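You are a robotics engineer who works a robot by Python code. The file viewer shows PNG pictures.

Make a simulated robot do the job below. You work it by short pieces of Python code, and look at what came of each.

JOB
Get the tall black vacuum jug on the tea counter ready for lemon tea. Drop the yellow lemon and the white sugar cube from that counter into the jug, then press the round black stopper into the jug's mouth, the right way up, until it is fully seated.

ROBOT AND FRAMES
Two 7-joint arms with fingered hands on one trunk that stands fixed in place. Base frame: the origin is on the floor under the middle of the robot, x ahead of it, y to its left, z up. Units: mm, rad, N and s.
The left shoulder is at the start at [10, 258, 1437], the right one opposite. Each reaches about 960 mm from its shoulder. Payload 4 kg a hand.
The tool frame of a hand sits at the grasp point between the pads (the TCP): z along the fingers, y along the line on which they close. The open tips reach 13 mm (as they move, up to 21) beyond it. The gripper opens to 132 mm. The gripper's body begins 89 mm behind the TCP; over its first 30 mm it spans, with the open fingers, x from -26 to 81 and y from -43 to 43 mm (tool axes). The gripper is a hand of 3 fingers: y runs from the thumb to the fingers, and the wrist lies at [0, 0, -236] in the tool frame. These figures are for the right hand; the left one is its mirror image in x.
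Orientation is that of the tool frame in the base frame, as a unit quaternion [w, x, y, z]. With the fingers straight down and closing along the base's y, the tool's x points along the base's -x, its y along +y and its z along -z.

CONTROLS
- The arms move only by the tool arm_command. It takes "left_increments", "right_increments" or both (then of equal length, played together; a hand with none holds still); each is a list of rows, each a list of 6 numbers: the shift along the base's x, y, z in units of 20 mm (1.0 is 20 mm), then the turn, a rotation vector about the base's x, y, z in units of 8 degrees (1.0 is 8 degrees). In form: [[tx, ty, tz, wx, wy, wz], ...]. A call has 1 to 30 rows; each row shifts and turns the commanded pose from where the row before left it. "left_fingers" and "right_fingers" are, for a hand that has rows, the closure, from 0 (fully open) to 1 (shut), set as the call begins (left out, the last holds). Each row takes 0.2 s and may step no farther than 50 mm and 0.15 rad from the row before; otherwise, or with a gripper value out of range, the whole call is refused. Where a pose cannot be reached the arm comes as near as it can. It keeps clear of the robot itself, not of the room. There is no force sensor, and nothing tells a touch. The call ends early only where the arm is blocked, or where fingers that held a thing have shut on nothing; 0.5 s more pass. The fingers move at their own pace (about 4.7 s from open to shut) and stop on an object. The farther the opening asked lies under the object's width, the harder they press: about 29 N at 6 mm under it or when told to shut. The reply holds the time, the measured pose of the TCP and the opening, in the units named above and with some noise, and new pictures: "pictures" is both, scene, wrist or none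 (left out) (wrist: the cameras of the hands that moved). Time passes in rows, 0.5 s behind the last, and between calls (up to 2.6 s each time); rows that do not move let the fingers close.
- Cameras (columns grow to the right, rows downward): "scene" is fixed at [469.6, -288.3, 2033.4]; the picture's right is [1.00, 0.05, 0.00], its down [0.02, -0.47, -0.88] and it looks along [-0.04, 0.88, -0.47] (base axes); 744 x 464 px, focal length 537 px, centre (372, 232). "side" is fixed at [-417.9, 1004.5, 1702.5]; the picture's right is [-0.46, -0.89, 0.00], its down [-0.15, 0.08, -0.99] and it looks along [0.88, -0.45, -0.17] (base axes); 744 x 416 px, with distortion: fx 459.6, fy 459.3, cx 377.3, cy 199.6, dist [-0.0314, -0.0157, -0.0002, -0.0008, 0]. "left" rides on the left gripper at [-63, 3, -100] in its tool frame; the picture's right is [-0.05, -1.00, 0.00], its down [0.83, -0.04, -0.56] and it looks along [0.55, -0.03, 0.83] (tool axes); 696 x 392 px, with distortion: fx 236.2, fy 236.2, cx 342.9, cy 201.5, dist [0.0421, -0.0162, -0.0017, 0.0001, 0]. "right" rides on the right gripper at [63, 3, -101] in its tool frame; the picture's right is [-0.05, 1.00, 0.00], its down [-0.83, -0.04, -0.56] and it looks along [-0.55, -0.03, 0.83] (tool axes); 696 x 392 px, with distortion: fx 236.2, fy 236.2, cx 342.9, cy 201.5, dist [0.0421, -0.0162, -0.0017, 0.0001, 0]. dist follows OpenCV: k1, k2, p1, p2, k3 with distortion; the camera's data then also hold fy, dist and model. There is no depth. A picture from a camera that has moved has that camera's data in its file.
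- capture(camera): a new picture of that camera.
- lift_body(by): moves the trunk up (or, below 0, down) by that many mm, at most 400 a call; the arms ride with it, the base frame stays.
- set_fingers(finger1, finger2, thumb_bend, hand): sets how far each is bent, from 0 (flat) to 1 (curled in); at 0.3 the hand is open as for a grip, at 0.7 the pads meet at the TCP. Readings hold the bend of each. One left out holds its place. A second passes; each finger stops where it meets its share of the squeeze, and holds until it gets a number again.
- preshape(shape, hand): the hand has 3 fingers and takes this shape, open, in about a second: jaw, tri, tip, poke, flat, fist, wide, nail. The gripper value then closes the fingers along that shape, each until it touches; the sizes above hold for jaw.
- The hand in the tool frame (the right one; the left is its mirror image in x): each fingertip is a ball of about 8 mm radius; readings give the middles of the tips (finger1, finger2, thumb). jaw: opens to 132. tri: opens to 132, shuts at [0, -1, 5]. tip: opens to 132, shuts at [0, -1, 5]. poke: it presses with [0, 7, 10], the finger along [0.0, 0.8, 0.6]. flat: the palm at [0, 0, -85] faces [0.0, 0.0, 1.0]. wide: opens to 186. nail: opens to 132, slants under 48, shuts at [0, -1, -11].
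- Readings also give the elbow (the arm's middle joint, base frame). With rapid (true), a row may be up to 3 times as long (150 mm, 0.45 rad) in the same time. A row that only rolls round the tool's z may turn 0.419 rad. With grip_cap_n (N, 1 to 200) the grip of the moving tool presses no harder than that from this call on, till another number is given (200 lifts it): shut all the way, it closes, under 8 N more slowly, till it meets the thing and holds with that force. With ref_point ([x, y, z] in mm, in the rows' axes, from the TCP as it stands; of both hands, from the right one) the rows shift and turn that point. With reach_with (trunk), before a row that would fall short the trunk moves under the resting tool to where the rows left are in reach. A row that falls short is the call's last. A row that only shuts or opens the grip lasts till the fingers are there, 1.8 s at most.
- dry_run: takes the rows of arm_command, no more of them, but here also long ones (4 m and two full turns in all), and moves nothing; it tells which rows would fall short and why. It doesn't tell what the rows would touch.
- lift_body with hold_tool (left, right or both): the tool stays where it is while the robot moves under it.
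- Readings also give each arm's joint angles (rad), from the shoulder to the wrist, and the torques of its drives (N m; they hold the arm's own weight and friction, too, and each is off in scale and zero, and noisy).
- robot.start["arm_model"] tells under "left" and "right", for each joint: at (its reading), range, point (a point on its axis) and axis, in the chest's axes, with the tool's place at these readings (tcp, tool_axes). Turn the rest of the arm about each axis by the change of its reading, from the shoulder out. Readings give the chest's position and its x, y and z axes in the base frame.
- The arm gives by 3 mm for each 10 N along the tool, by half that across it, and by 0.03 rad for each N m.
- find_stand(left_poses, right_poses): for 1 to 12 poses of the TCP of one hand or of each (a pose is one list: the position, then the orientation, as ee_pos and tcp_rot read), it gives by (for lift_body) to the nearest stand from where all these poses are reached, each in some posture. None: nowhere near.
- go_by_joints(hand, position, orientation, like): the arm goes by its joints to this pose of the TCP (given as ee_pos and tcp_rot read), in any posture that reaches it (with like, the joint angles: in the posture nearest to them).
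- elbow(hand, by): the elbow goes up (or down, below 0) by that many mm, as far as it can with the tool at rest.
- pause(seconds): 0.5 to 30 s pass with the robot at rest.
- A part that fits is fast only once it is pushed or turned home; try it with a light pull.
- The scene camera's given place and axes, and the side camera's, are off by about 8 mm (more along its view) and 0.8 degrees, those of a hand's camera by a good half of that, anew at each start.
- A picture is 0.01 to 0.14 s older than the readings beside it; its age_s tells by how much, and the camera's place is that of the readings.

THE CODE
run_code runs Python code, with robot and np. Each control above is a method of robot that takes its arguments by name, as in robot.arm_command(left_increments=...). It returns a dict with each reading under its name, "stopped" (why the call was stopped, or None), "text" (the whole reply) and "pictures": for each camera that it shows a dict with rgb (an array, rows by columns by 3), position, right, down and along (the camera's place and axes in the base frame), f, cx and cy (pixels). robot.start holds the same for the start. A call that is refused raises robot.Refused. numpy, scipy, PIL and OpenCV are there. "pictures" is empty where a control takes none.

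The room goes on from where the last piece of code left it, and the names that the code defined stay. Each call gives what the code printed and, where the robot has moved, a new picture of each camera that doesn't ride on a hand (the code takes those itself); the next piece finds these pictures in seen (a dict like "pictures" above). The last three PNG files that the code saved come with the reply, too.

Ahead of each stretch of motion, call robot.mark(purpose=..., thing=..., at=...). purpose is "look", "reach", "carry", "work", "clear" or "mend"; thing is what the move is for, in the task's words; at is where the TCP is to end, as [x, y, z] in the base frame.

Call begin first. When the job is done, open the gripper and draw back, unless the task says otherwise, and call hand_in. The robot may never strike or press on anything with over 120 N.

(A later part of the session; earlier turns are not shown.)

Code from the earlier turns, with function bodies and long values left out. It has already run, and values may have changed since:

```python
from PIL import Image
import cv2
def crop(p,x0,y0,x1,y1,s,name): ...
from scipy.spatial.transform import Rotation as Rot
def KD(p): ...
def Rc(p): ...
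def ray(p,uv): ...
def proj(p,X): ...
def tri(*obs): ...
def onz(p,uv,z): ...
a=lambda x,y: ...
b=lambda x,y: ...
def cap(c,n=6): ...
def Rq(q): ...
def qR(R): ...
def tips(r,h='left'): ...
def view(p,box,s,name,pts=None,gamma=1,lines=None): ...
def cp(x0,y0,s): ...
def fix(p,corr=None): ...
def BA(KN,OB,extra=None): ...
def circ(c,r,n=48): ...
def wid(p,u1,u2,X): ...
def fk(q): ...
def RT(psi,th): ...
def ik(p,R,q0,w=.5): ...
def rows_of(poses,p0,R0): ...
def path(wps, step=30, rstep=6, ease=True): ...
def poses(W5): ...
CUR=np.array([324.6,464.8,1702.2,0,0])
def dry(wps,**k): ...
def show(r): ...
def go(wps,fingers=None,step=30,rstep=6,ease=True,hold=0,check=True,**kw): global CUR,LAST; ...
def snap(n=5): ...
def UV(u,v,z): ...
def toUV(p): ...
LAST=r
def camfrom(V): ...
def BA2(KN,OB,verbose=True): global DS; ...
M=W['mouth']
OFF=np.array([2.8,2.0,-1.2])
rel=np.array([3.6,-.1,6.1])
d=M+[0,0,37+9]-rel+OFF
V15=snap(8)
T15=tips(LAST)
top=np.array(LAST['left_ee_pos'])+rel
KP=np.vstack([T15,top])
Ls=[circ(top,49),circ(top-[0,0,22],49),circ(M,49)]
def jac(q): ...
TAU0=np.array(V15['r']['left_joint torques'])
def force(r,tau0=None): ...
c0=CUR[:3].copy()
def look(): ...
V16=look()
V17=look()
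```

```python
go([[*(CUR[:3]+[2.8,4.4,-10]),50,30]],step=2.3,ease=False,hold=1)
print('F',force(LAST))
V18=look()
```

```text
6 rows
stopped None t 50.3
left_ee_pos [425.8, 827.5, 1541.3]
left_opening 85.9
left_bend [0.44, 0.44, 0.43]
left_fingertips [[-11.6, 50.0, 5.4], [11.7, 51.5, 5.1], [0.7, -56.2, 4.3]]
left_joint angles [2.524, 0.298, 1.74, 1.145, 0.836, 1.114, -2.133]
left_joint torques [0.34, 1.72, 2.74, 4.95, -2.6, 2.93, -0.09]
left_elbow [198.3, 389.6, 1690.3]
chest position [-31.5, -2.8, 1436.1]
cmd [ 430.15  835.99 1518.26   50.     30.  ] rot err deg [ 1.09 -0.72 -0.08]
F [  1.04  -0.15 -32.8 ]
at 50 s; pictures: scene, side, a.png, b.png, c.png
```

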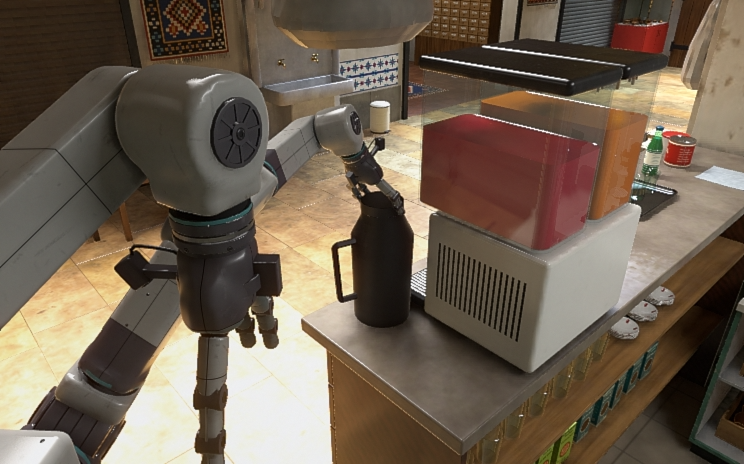

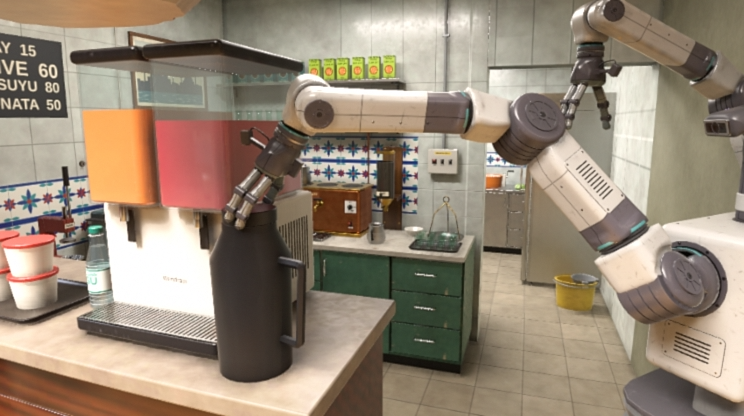

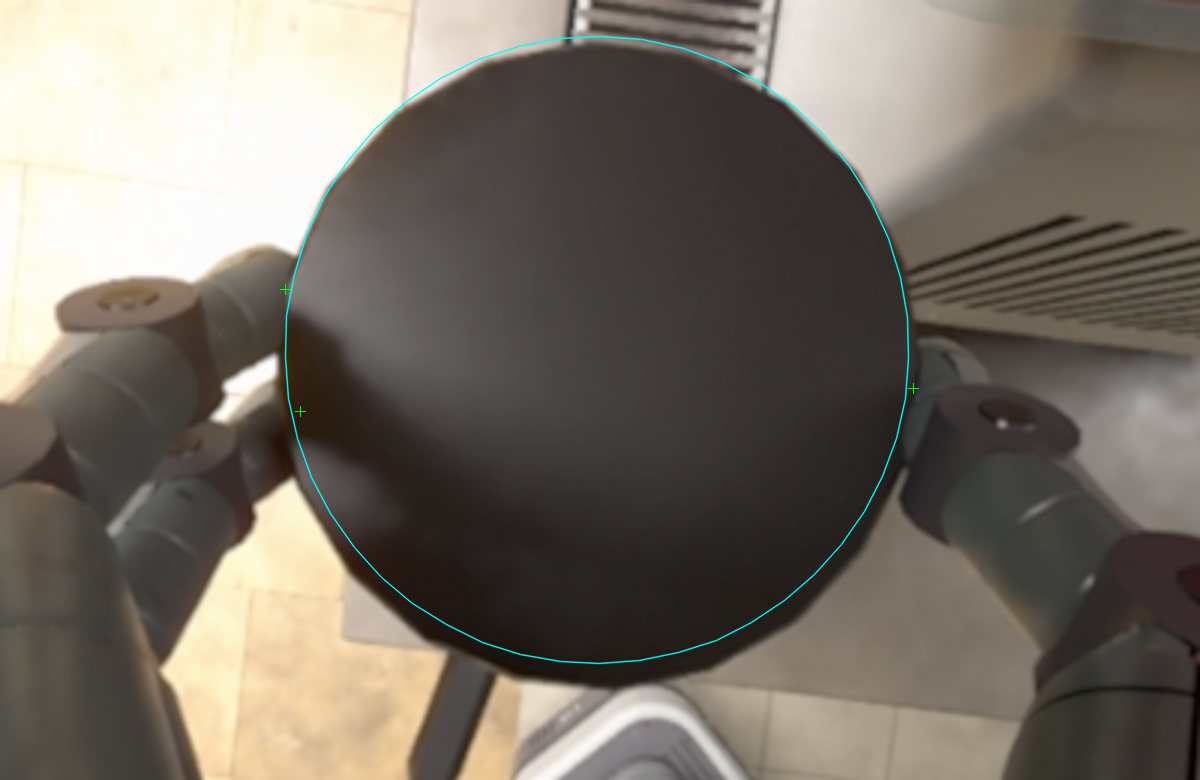

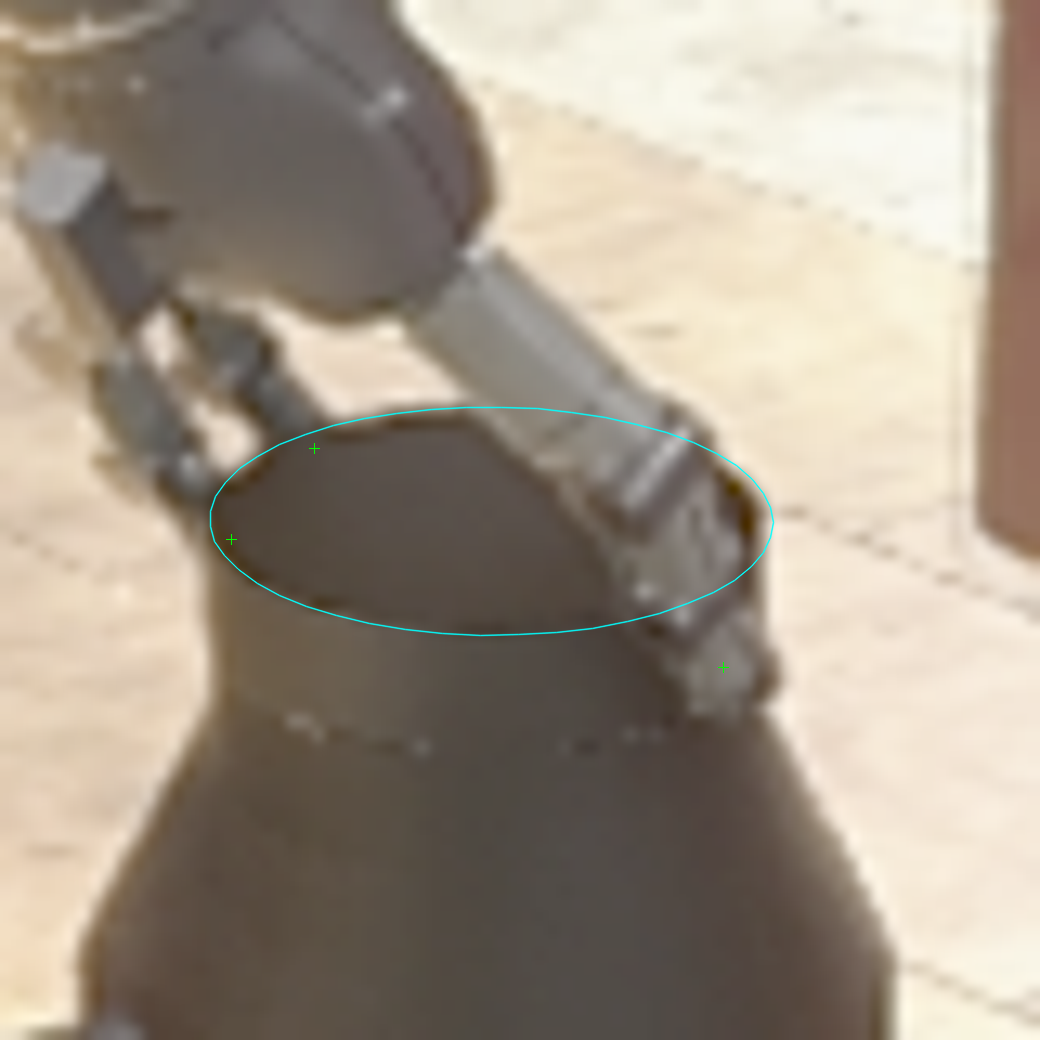

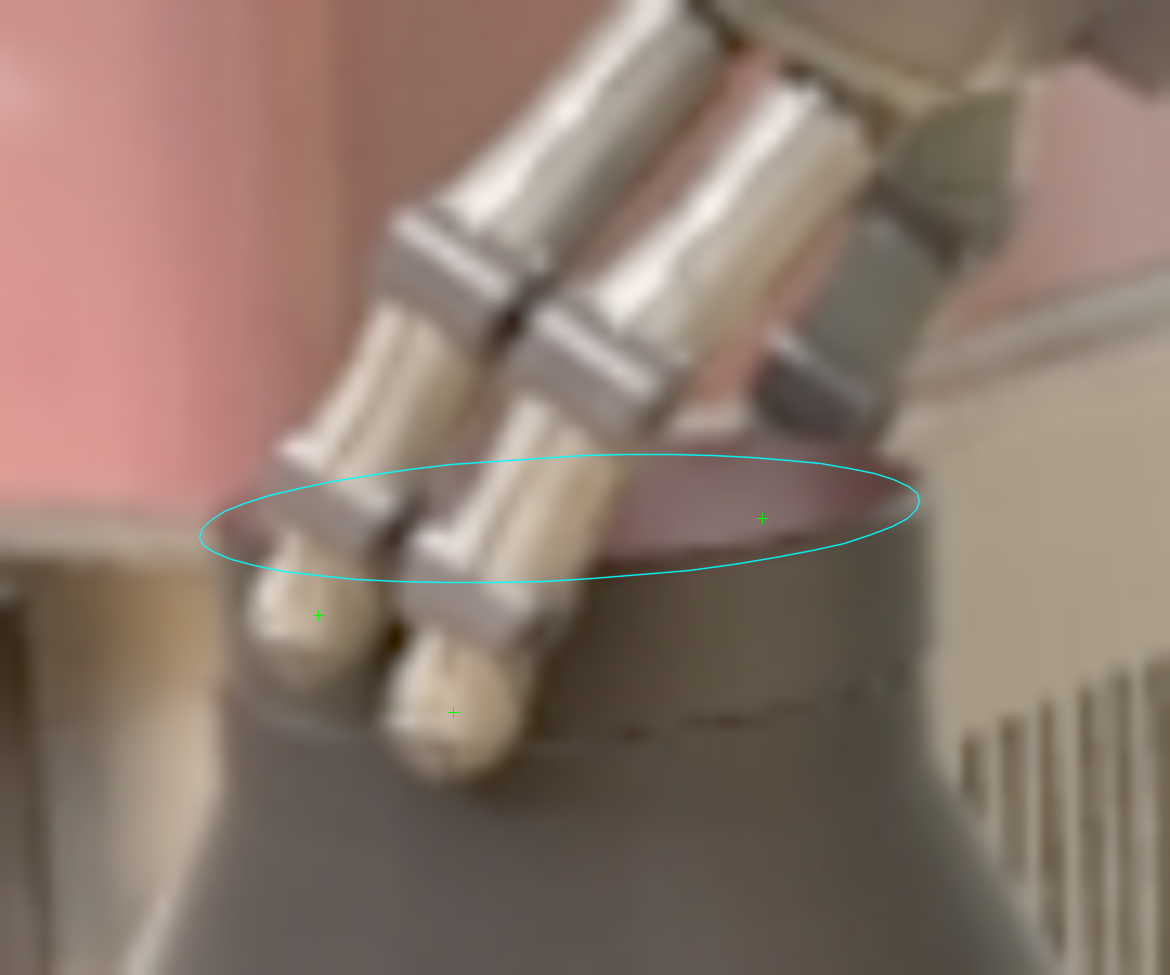

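```python
robot.mark(purpose='work',thing='round black stopper',at=[425.0,828.5,1543.])
NEU=np.array([427.1,830.8,1539.7])
go([[*NEU,50,30],[*(NEU+[-.3,-.5,4.5]),50,30]],step=4,ease=False,hold=1)
print('F',force(LAST))
V19=look()
def strip(Vs,c,box,s,name,g=.6):
    ims=[np.array(Image.fromarray((255*(V[c]['rgb']/255.)**g).astype(np.uint8)).crop(box).resize(((box[2]-box[0])*s,(box[3]-box[1])*s),Image.BICUBIC)) for V in Vs]
    Image.fromarray(np.hstack(ims)).save(name)
strip([V15,V18,V19],'side',(205,185,310,390),5,'a.png')
def shift(Va,Vb,c,box):
    g=lambda V:cv2.cvtColor(V[c]['rgb'],cv2.COLOR_RGB2GRAY).astype(np.float32)
    A=g(Va)[box[1]:box[3],box[0]:box[2]];w=np.array([[1,0,box[0]],[0,1,box[1]]],np.float32)
    cc,w=cv2.findTransformECC(A,g(Vb),w,cv2.MOTION_TRANSLATION,(3,100,1e-6),None,1);return w[:,2]-box[:2]
for V in [V16,V17,V18,V19]: print(shift(V15,V,'side',(214,360,296,386)),shift(V15,V,'scene',(328,236,358,306)))
```

```text
8 rows
stopped None t 52.2
left_ee_pos [425.4, 828.9, 1544.4]
left_opening 85.9
left_bend [0.44, 0.44, 0.43]
left_fingertips [[-11.6, 50.0, 5.4], [11.7, 51.5, 5.1], [0.7, -56.2, 4.3]]
left_joint angles [2.534, 0.291, 1.724, 1.136, 0.82, 1.155, -2.122]
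left_joint torques [15.91, -12.17, -4.03, -8.29, 1.26, -0.61, -0.07]
left_elbow [196.1, 383.5, 1696.4]
chest position [-27.3, 3.9, 1436.0]
cmd [ 426.8  830.3 1544.2   50.    30. ] rot err deg [-0.21  0.11 -0.07]
F [0.14 0.43 0.28]
[0. 0.] [-0.01  0.01]
[ 0.45 -0.04] [-0.13  0.31]
[ 0.56 -0.07] [-0.12  0.29]
[ 0.53 -0.09] [-0.12  0.24]
at 52 s; pictures: scene, side, b.png, c.png, a.png
```

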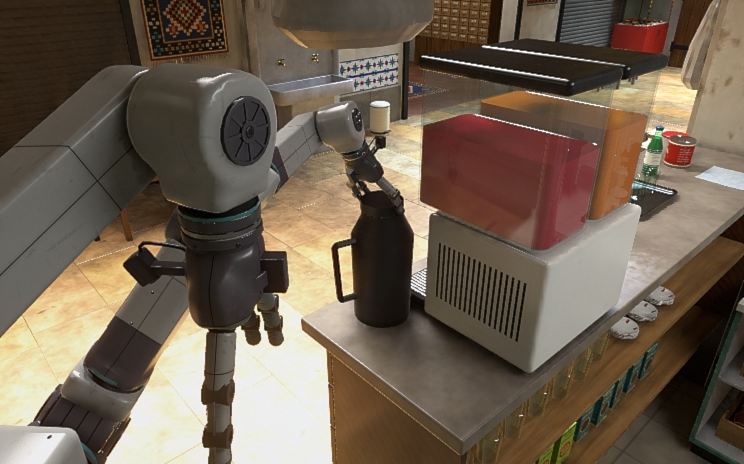

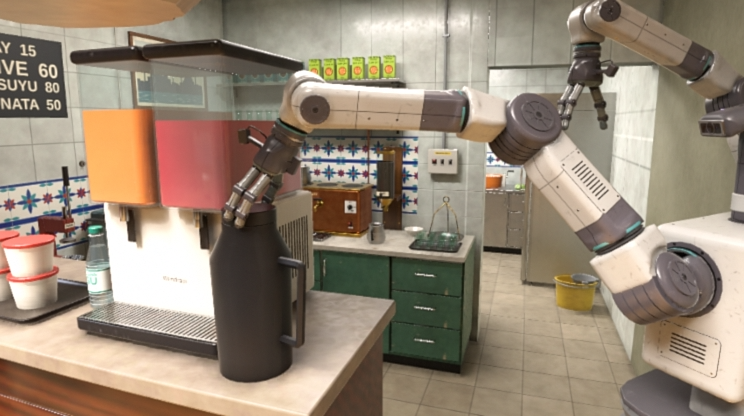

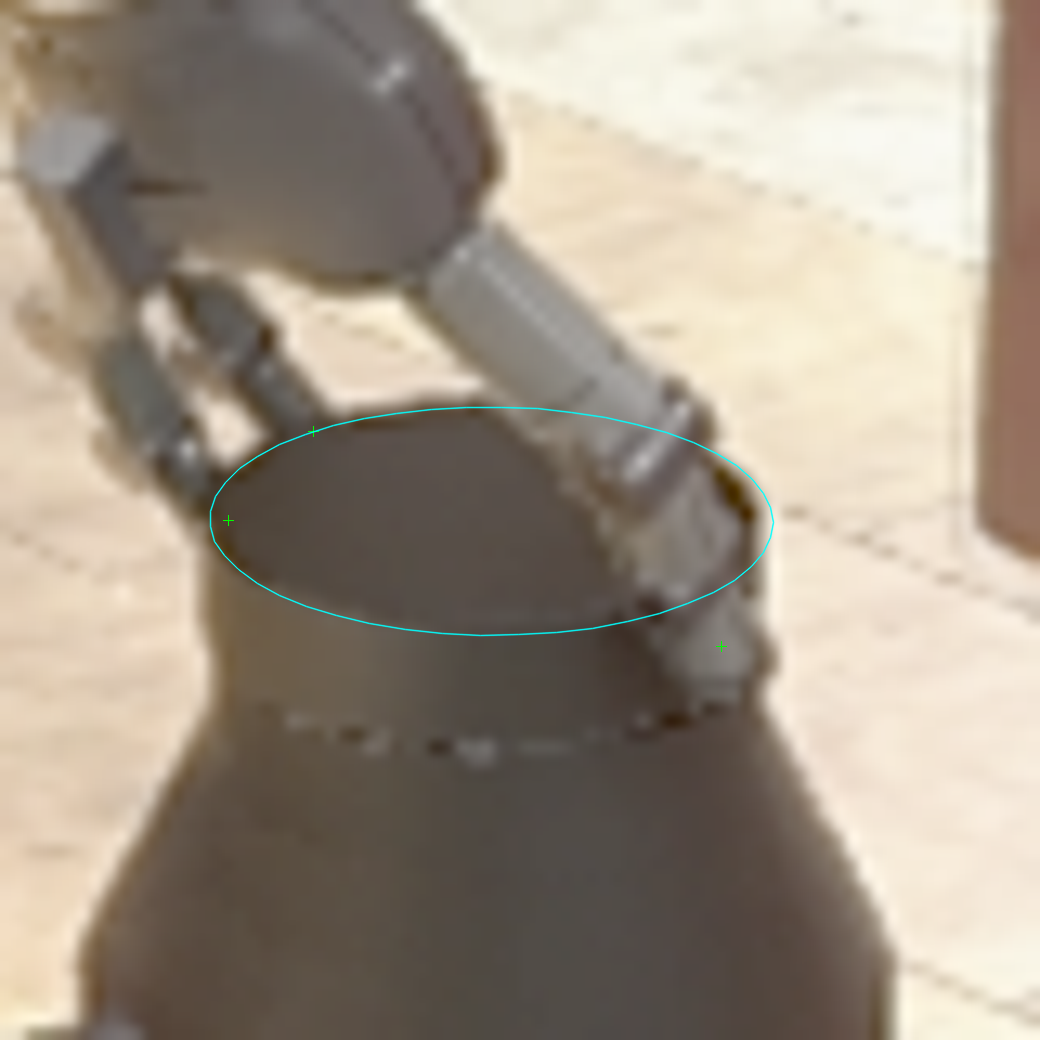

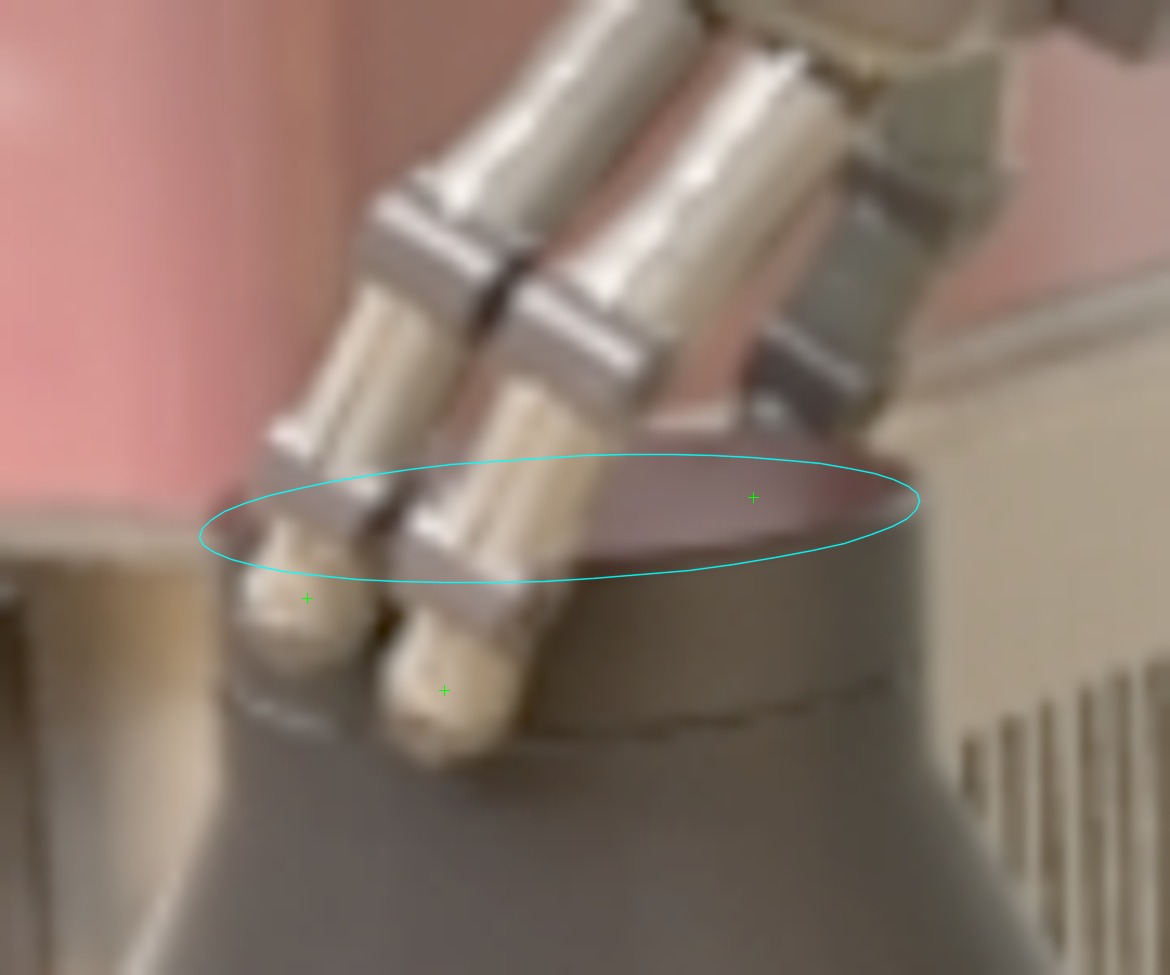

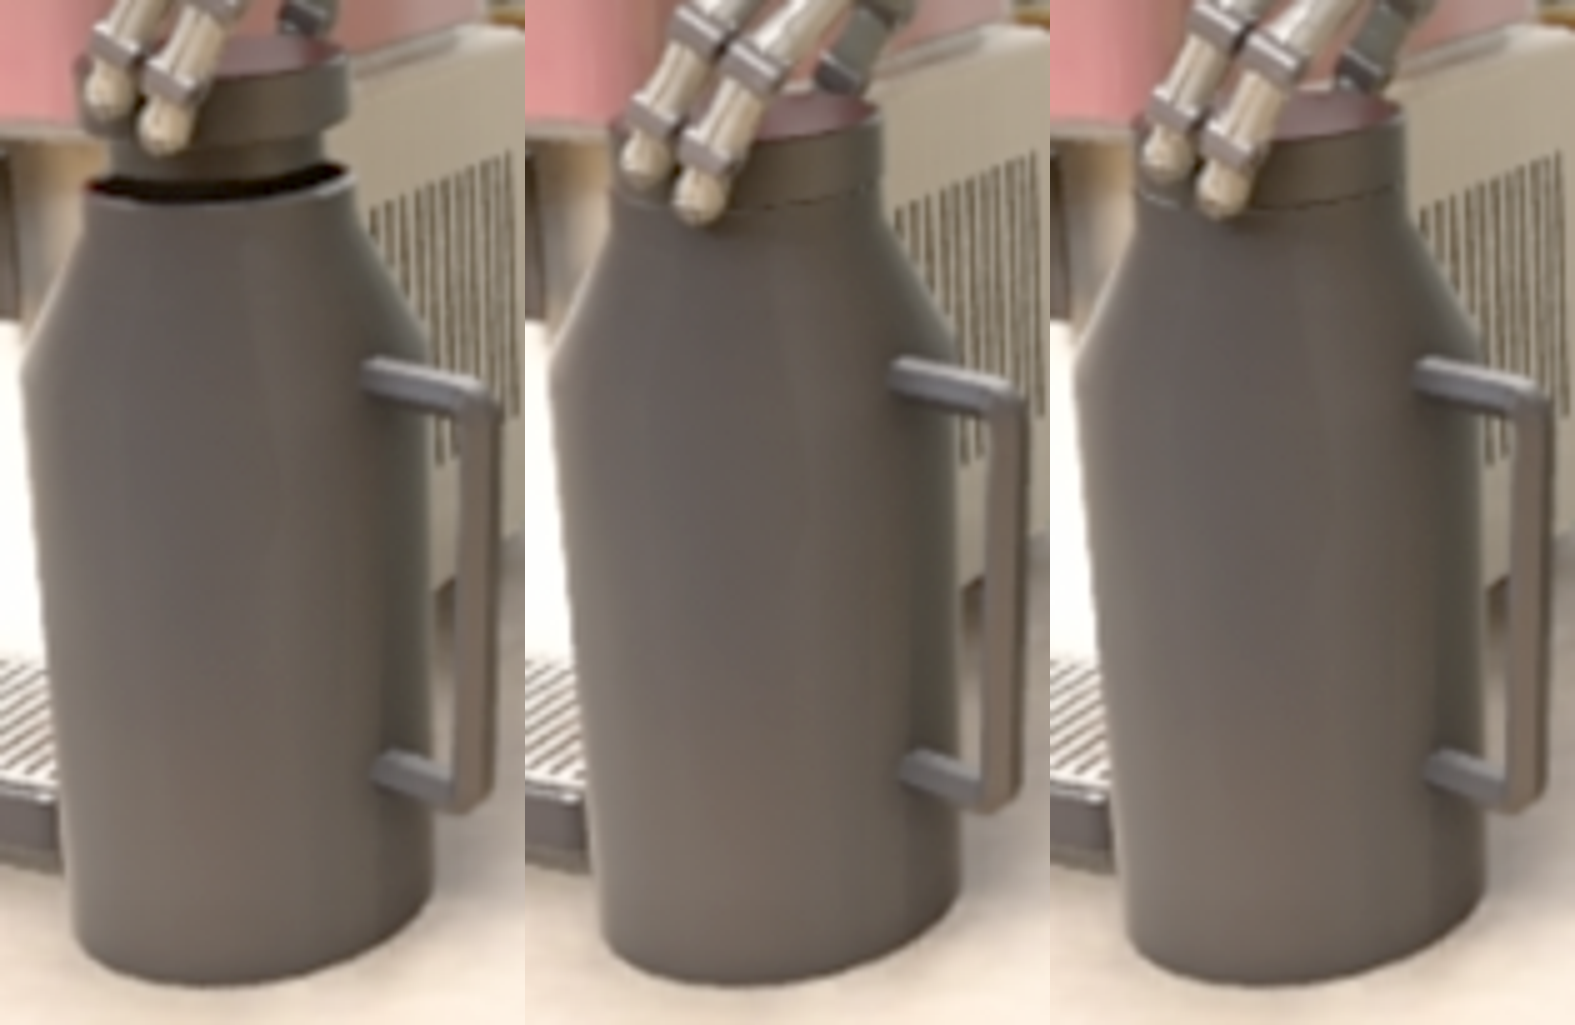

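```python
go([[*(CUR[:3]+[0,-.2,4]),50,30]],step=2,ease=False,hold=1)
print('F',force(LAST))
V20=look()
strip([V18,V19,V20],'side',(205,185,310,390),5,'a.png')
for V in [V19,V20]: print(shift(V15,V,'side',(214,360,296,386)),shift(V15,V,'scene',(328,236,358,306)))
```

```text
4 rows
stopped None t 53.3
left_ee_pos [424.2, 827.3, 1548.0]
left_opening 85.9
left_bend [0.44, 0.44, 0.43]
left_fingertips [[-11.6, 50.0, 5.4], [11.7, 51.5, 5.1], [0.7, -56.2, 4.3]]
left_joint angles [2.534, 0.295, 1.719, 1.122, 0.82, 1.166, -2.117]
left_joint torques [15.8, -12.33, -3.76, -8.33, 1.23, -0.63, -0.07]
left_elbow [193.2, 388.2, 1693.5]
chest position [-27.4, 3.5, 1436.0]
cmd [ 426.8  830.1 1548.2   50.    30. ] rot err deg [-0.21  0.11 -0.07]
F [ 0.57  0.57 -0.01]
[ 0.53 -0.09] [-0.12  0.24]
[ 0.55 -0.07] [-0.12  0.23]
at 53 s; pictures: scene, side, b.png, c.png, a.png
```

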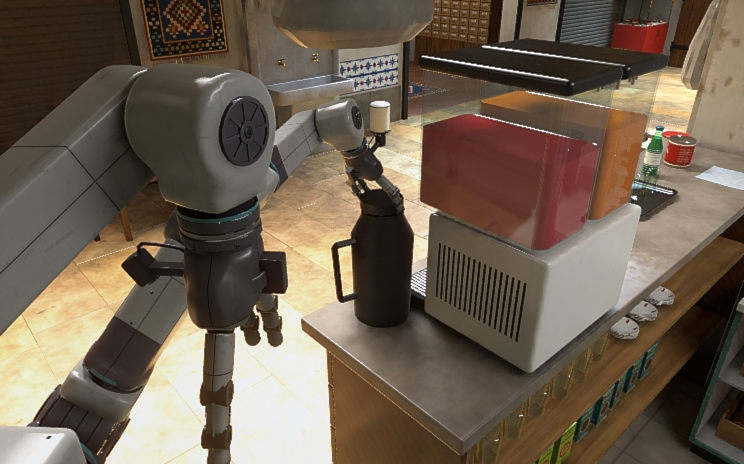

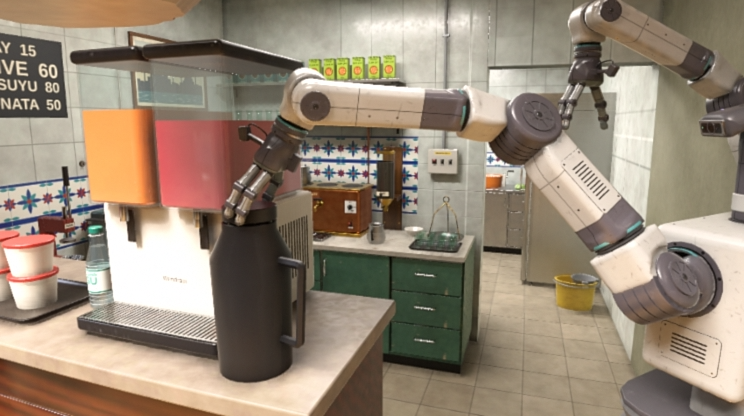

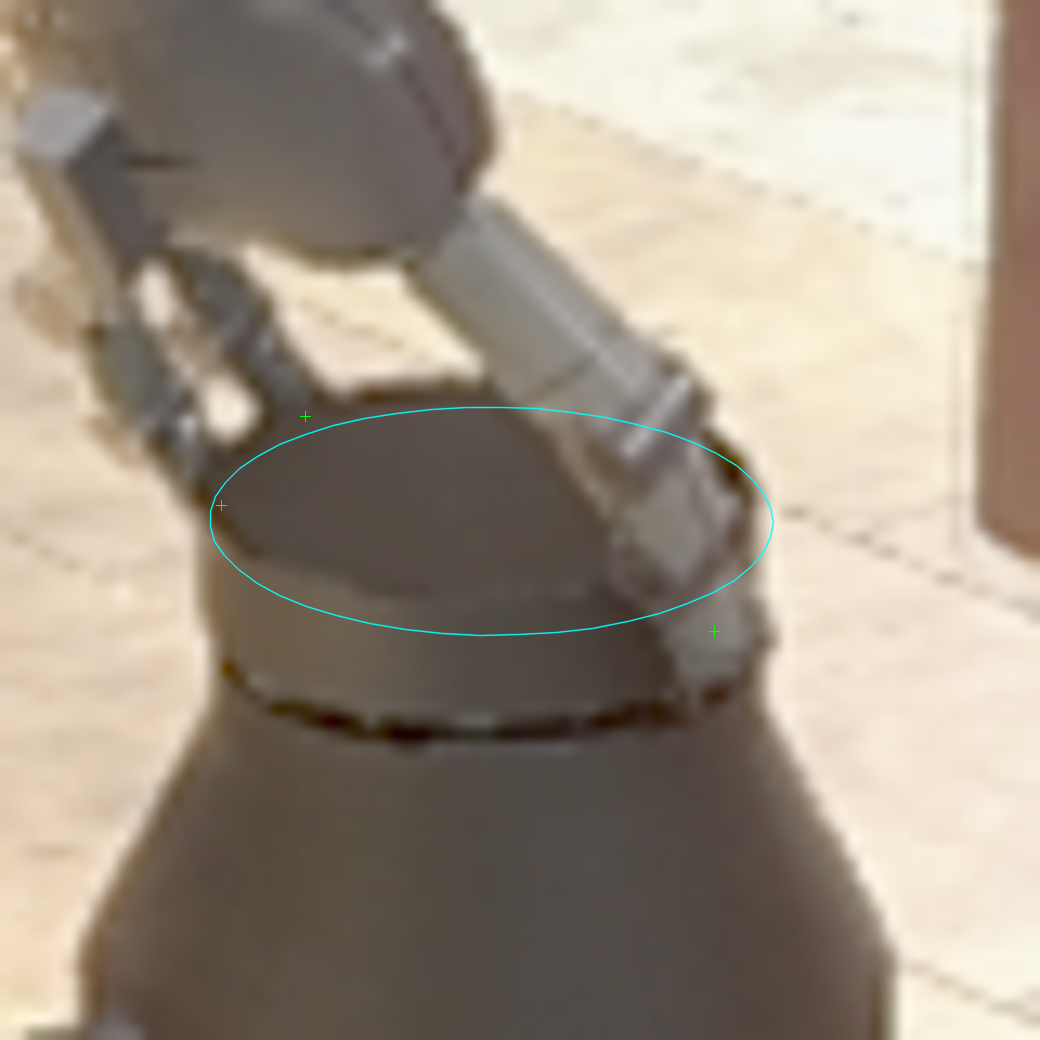

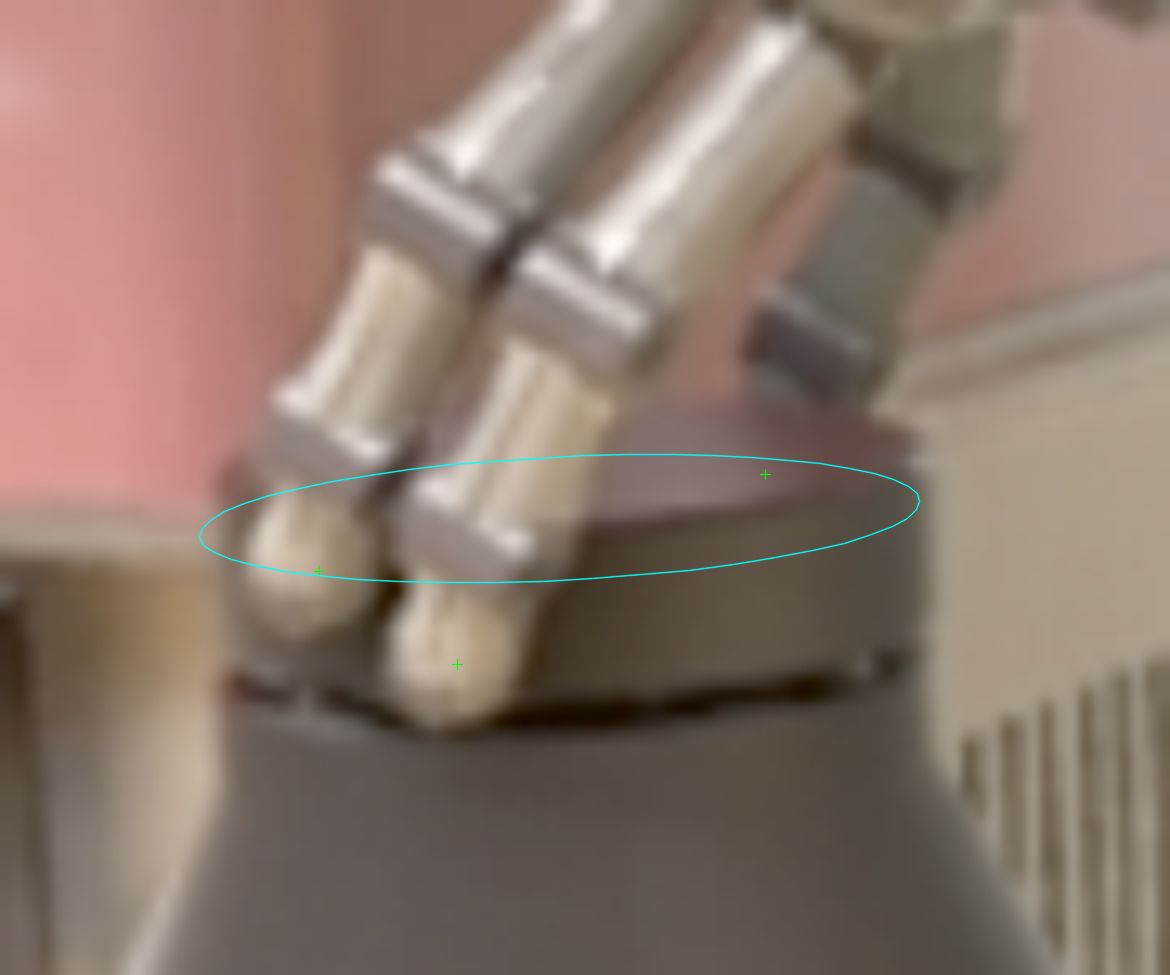

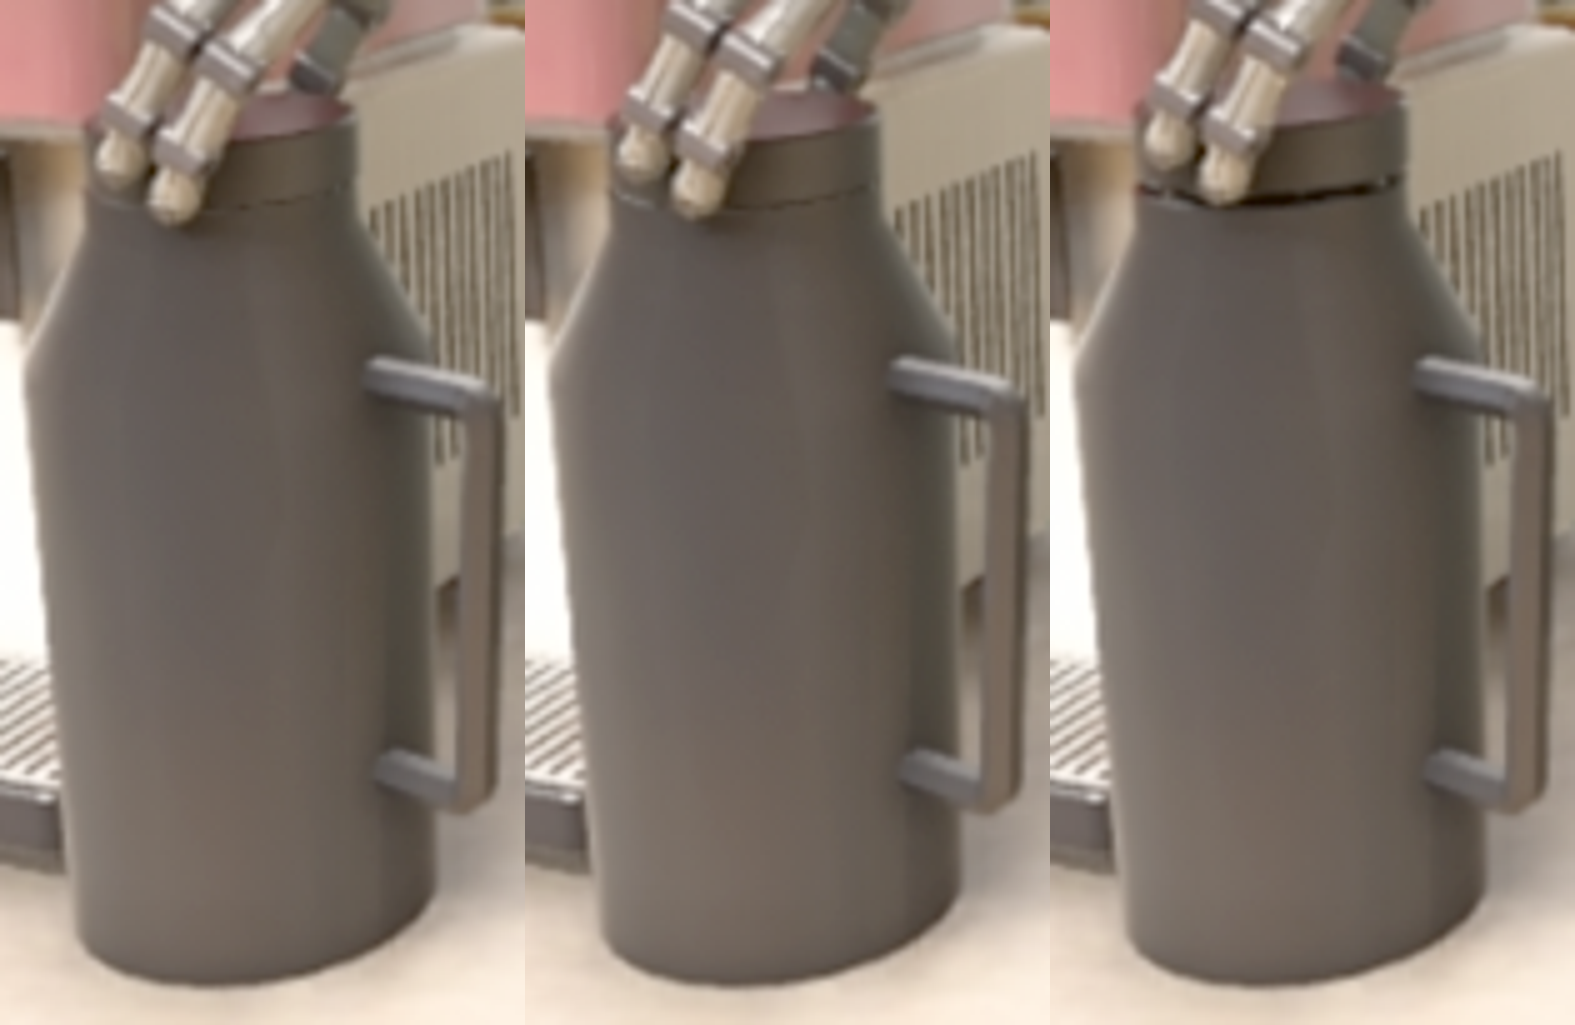

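```python
from scipy.ndimage import map_coordinates
def gray(V,c): return (V[c]['rgb'].astype(float)/255).mean(2)
def prof(V,c,cen,angs,zs,r=49):
    p=fix(V[c]);g=gray(V,c);out=[]
    for z in zs:
        X=np.c_[cen[0]+r*np.cos(angs),cen[1]+r*np.sin(angs),z+0*angs];U=proj(p,X)
        out.append(map_coordinates(g,[U[:,1],U[:,0]],order=3).mean())
    return np.array(out)
zs=np.arange(1515,1580,.5)
img=np.full((900,1400,3),255,np.uint8);cols=[(0,0,0),(255,0,0),(0,160,0),(0,0,255),(200,0,200)]
for j,(c,angs) in enumerate([('side',np.radians(np.linspace(172,200,25))),('scene',np.radians(np.linspace(250,285,25)))]):
    for V,col in zip([V15,V16,V18,V19,V20],cols):
        pr=prof(V,c,M,angs,zs);pr=pr/pr[6:14].mean()
        P_=np.c_[(zs-1515)*21,450*(j+1)-pr*220].astype(np.int32);cv2.polylines(img,[P_],False,col,1,cv2.LINE_AA)
for z in range(1515,1580,5): cv2.line(img,((z-1515)*21,0),((z-1515)*21,900),(220,220,220),1);cv2.putText(img,str(z),((z-1515)*21,15),0,.5,(0,0,0))
Image.fromarray(img).save('a.png')
def edges(V,c,z):
    p=fix(V[c]);g=V[c]['rgb'].astype(float)[...,0];d=M-p['position'];n=np.array([d[1],-d[0],0]);n/=np.linalg.norm(n);o=[]
    for sg in(-1,1):
        s=np.arange(43,56,.1);X=np.r_[M[:2],z]+sg*s[:,None]*n;U=proj(p,X);v=map_coordinates(g,[U[:,1],U[:,0]],order=3)
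        o.append(sg*s[np.argmax(np.gradient(v))])
    return o
for nm,V in zip('15 16 17 18 19 20'.split(),[V15,V16,V17,V18,V19,V20]):
    dz={'15':22.5,'20':5}.get(nm,0)
    print(nm,[(c,np.mean([edges(V,c,z) for z in (1520,1521.5,1523)],0),np.median([edges(V,c,z+dz) for z in (1533,1535,1537,1539,1541,1543)],0)) for c in('scene','side')])
for V in [V15,V16,V17,V18,V19,V20]:
    r=V['r'];print(fk(r['left_joint angles'])[0]-V['cur'][:3],np.array(r['left_ee_pos'])-V['cur'][:3],r['chest axes'][2])
```

```text
15 [('scene', array([-49.4 ,  48.63]), array([-48.2 ,  49.85])), ('side', array([-48.37,  47.33]), array([-48.85,  47.55]))]
16 [('scene', array([-49.37,  50.93]), array([-49.55,  48.05])), ('side', array([-48.57,  48.53]), array([-47.15,  49.3 ]))]
17 [('scene', array([-49.43,  50.5 ]), array([-51.25,  48.05])), ('side', array([-47.97,  49.2 ]), array([-46.25,  50.6 ]))]
18 [('scene', array([-49.43,  50.67]), array([-51.1,  48. ])), ('side', array([-47.93,  48.97]), array([-46.25,  50.7 ]))]
19 [('scene', array([-49.6,  50.7]), array([-51.3,  48. ])), ('side', array([-48.03,  49.23]), array([-47.15,  49.6 ]))]
20 [('scene', array([-49.37,  49.47]), array([-51.55,  47.35])), ('side', array([-47.93,  49.07]), array([-46.35,  50.8 ]))]
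[-3.89 -6.24  4.63] [-2.35 -2.09  3.34] [0.0019, 0.0026, 1.0]
[-2.71 -5.89  8.77] [-1.75 -2.89  6.54] [0.0014, 0.0018, 1.0]
[-2.72 -4.66 13.64] [-2.45 -4.09 13.84] [0.0009, 0.0004, 1.0]
[-1.26 -6.34 21.34] [-4.35 -8.49 23.04] [-0.001, -0.0018, 1.0]
[-4.63 -6.71  3.38] [-1.4 -1.4  0.2] [0.0019, 0.0028, 1.0]
[-4.65 -6.23  2.94] [-2.6 -2.8 -0.2] [0.0018, 0.0026, 1.0]
at 53 s; pictures: a.png
```

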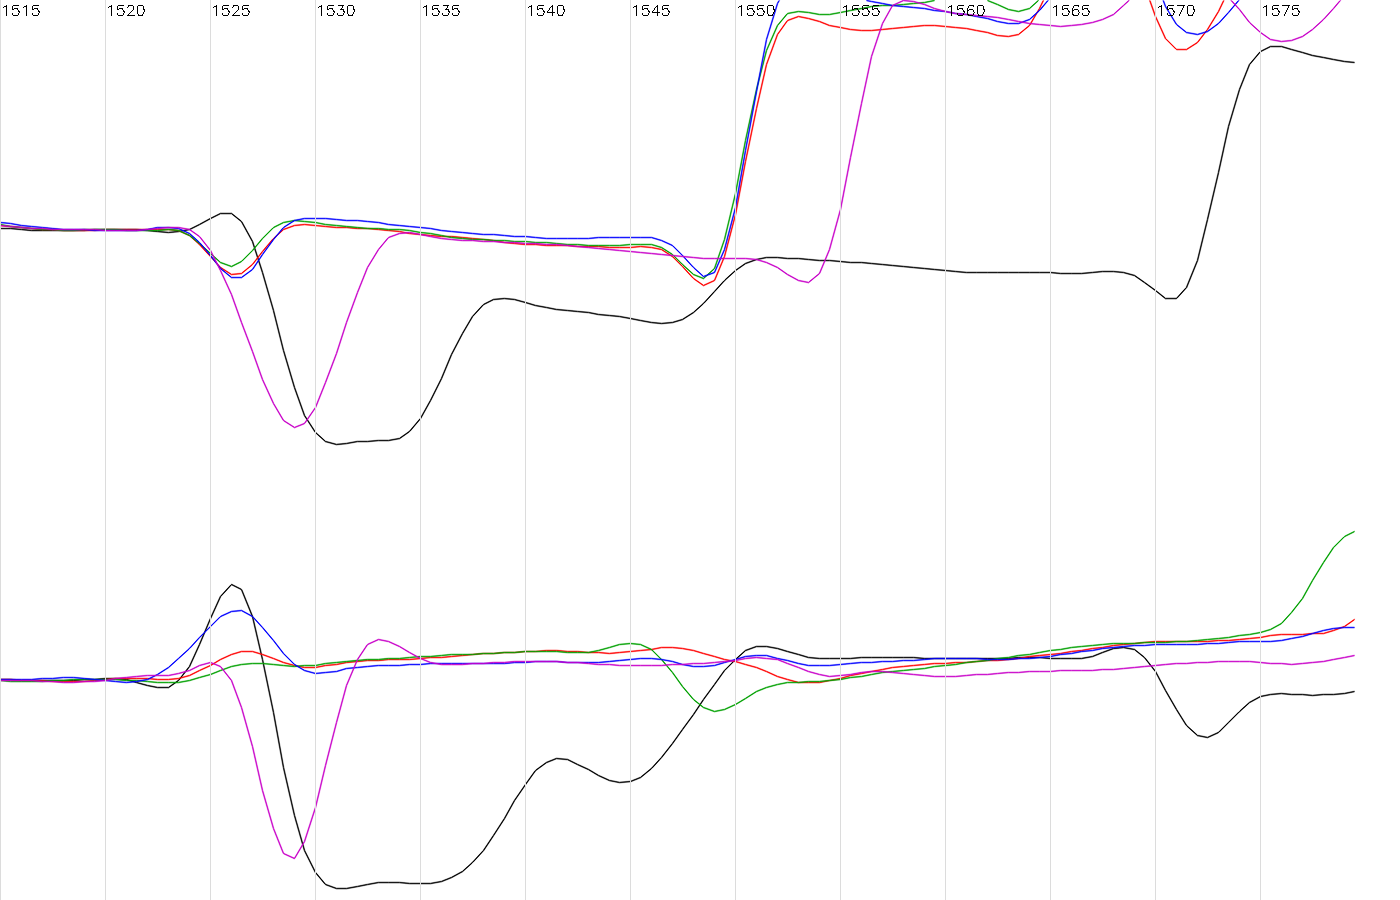

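```python
robot.mark(purpose='work',thing='round black stopper',at=[426.0,829.5,1542.])
c0=CUR[:3].copy()
go([[*(c0+[1.0,1.0,30]),50,30],[*(c0+[1.4,1.6,0]),50,30]],step=8)
print('F',force(LAST))
V21=look()
def centring(V,dz):
    for c in('scene','side'):
        n=np.mean([edges(V,c,z) for z in (1520,1521.5,1523)],0);k=np.median([edges(V,c,z+dz) for z in (1531,1533,1535,1537,1539,1541,1543,1545)],0)
        print(c,n,k,'off',(k-n).round(2))
centring(V21,5)
def tilt(V,dz):
    z_=np.arange(1545+dz,1556+dz,.1)
    for a0 in [170,185,200,215,230]:
        pr=prof(V,'side',M+[-.3,-.9,0],np.radians(np.linspace(a0-7,a0+7,15)),z_);print(a0,round(z_[np.argmax(np.gradient(pr))],1),end='; ')
    print()
tilt(V18,0);tilt(V20,5);tilt(V21,5)
```

```text
10 rows
stopped None t 55.6
left_ee_pos [425.9, 829.2, 1549.0]
left_opening 85.9
left_bend [0.44, 0.44, 0.43]
left_fingertips [[-11.6, 50.0, 5.4], [11.7, 51.5, 5.1], [0.7, -56.2, 4.3]]
left_joint angles [2.529, 0.302, 1.717, 1.108, 0.824, 1.171, -2.115]
left_joint torques [15.36, -12.35, -4.03, -8.59, 1.33, -0.59, -0.03]
left_elbow [197.1, 389.1, 1688.5]
chest position [-27.4, 3.5, 1436.0]
cmd [ 428.2  831.7 1548.2   50.    30. ] rot err deg [-0.04  0.07 -0.15]
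F [0.35 0.31 0.41]
scene [-49.37  49.27] [-49.6  48.1] off [-0.23 -1.17]
side [-48.03  49.07] [-48.25  48.85] off [-0.22 -0.22]
170 1550.0; 185 1550.6; 200 1550.6; 215 1550.5; 230 1555.9; 
170 1555.5; 185 1555.9; 200 1555.8; 215 1555.4; 230 1560.9; 
170 1557.7; 185 1558.0; 200 1558.1; 215 1557.4; 230 1555.9;
at 56 s; pictures: scene, side, a.png, b.png, c.png
```

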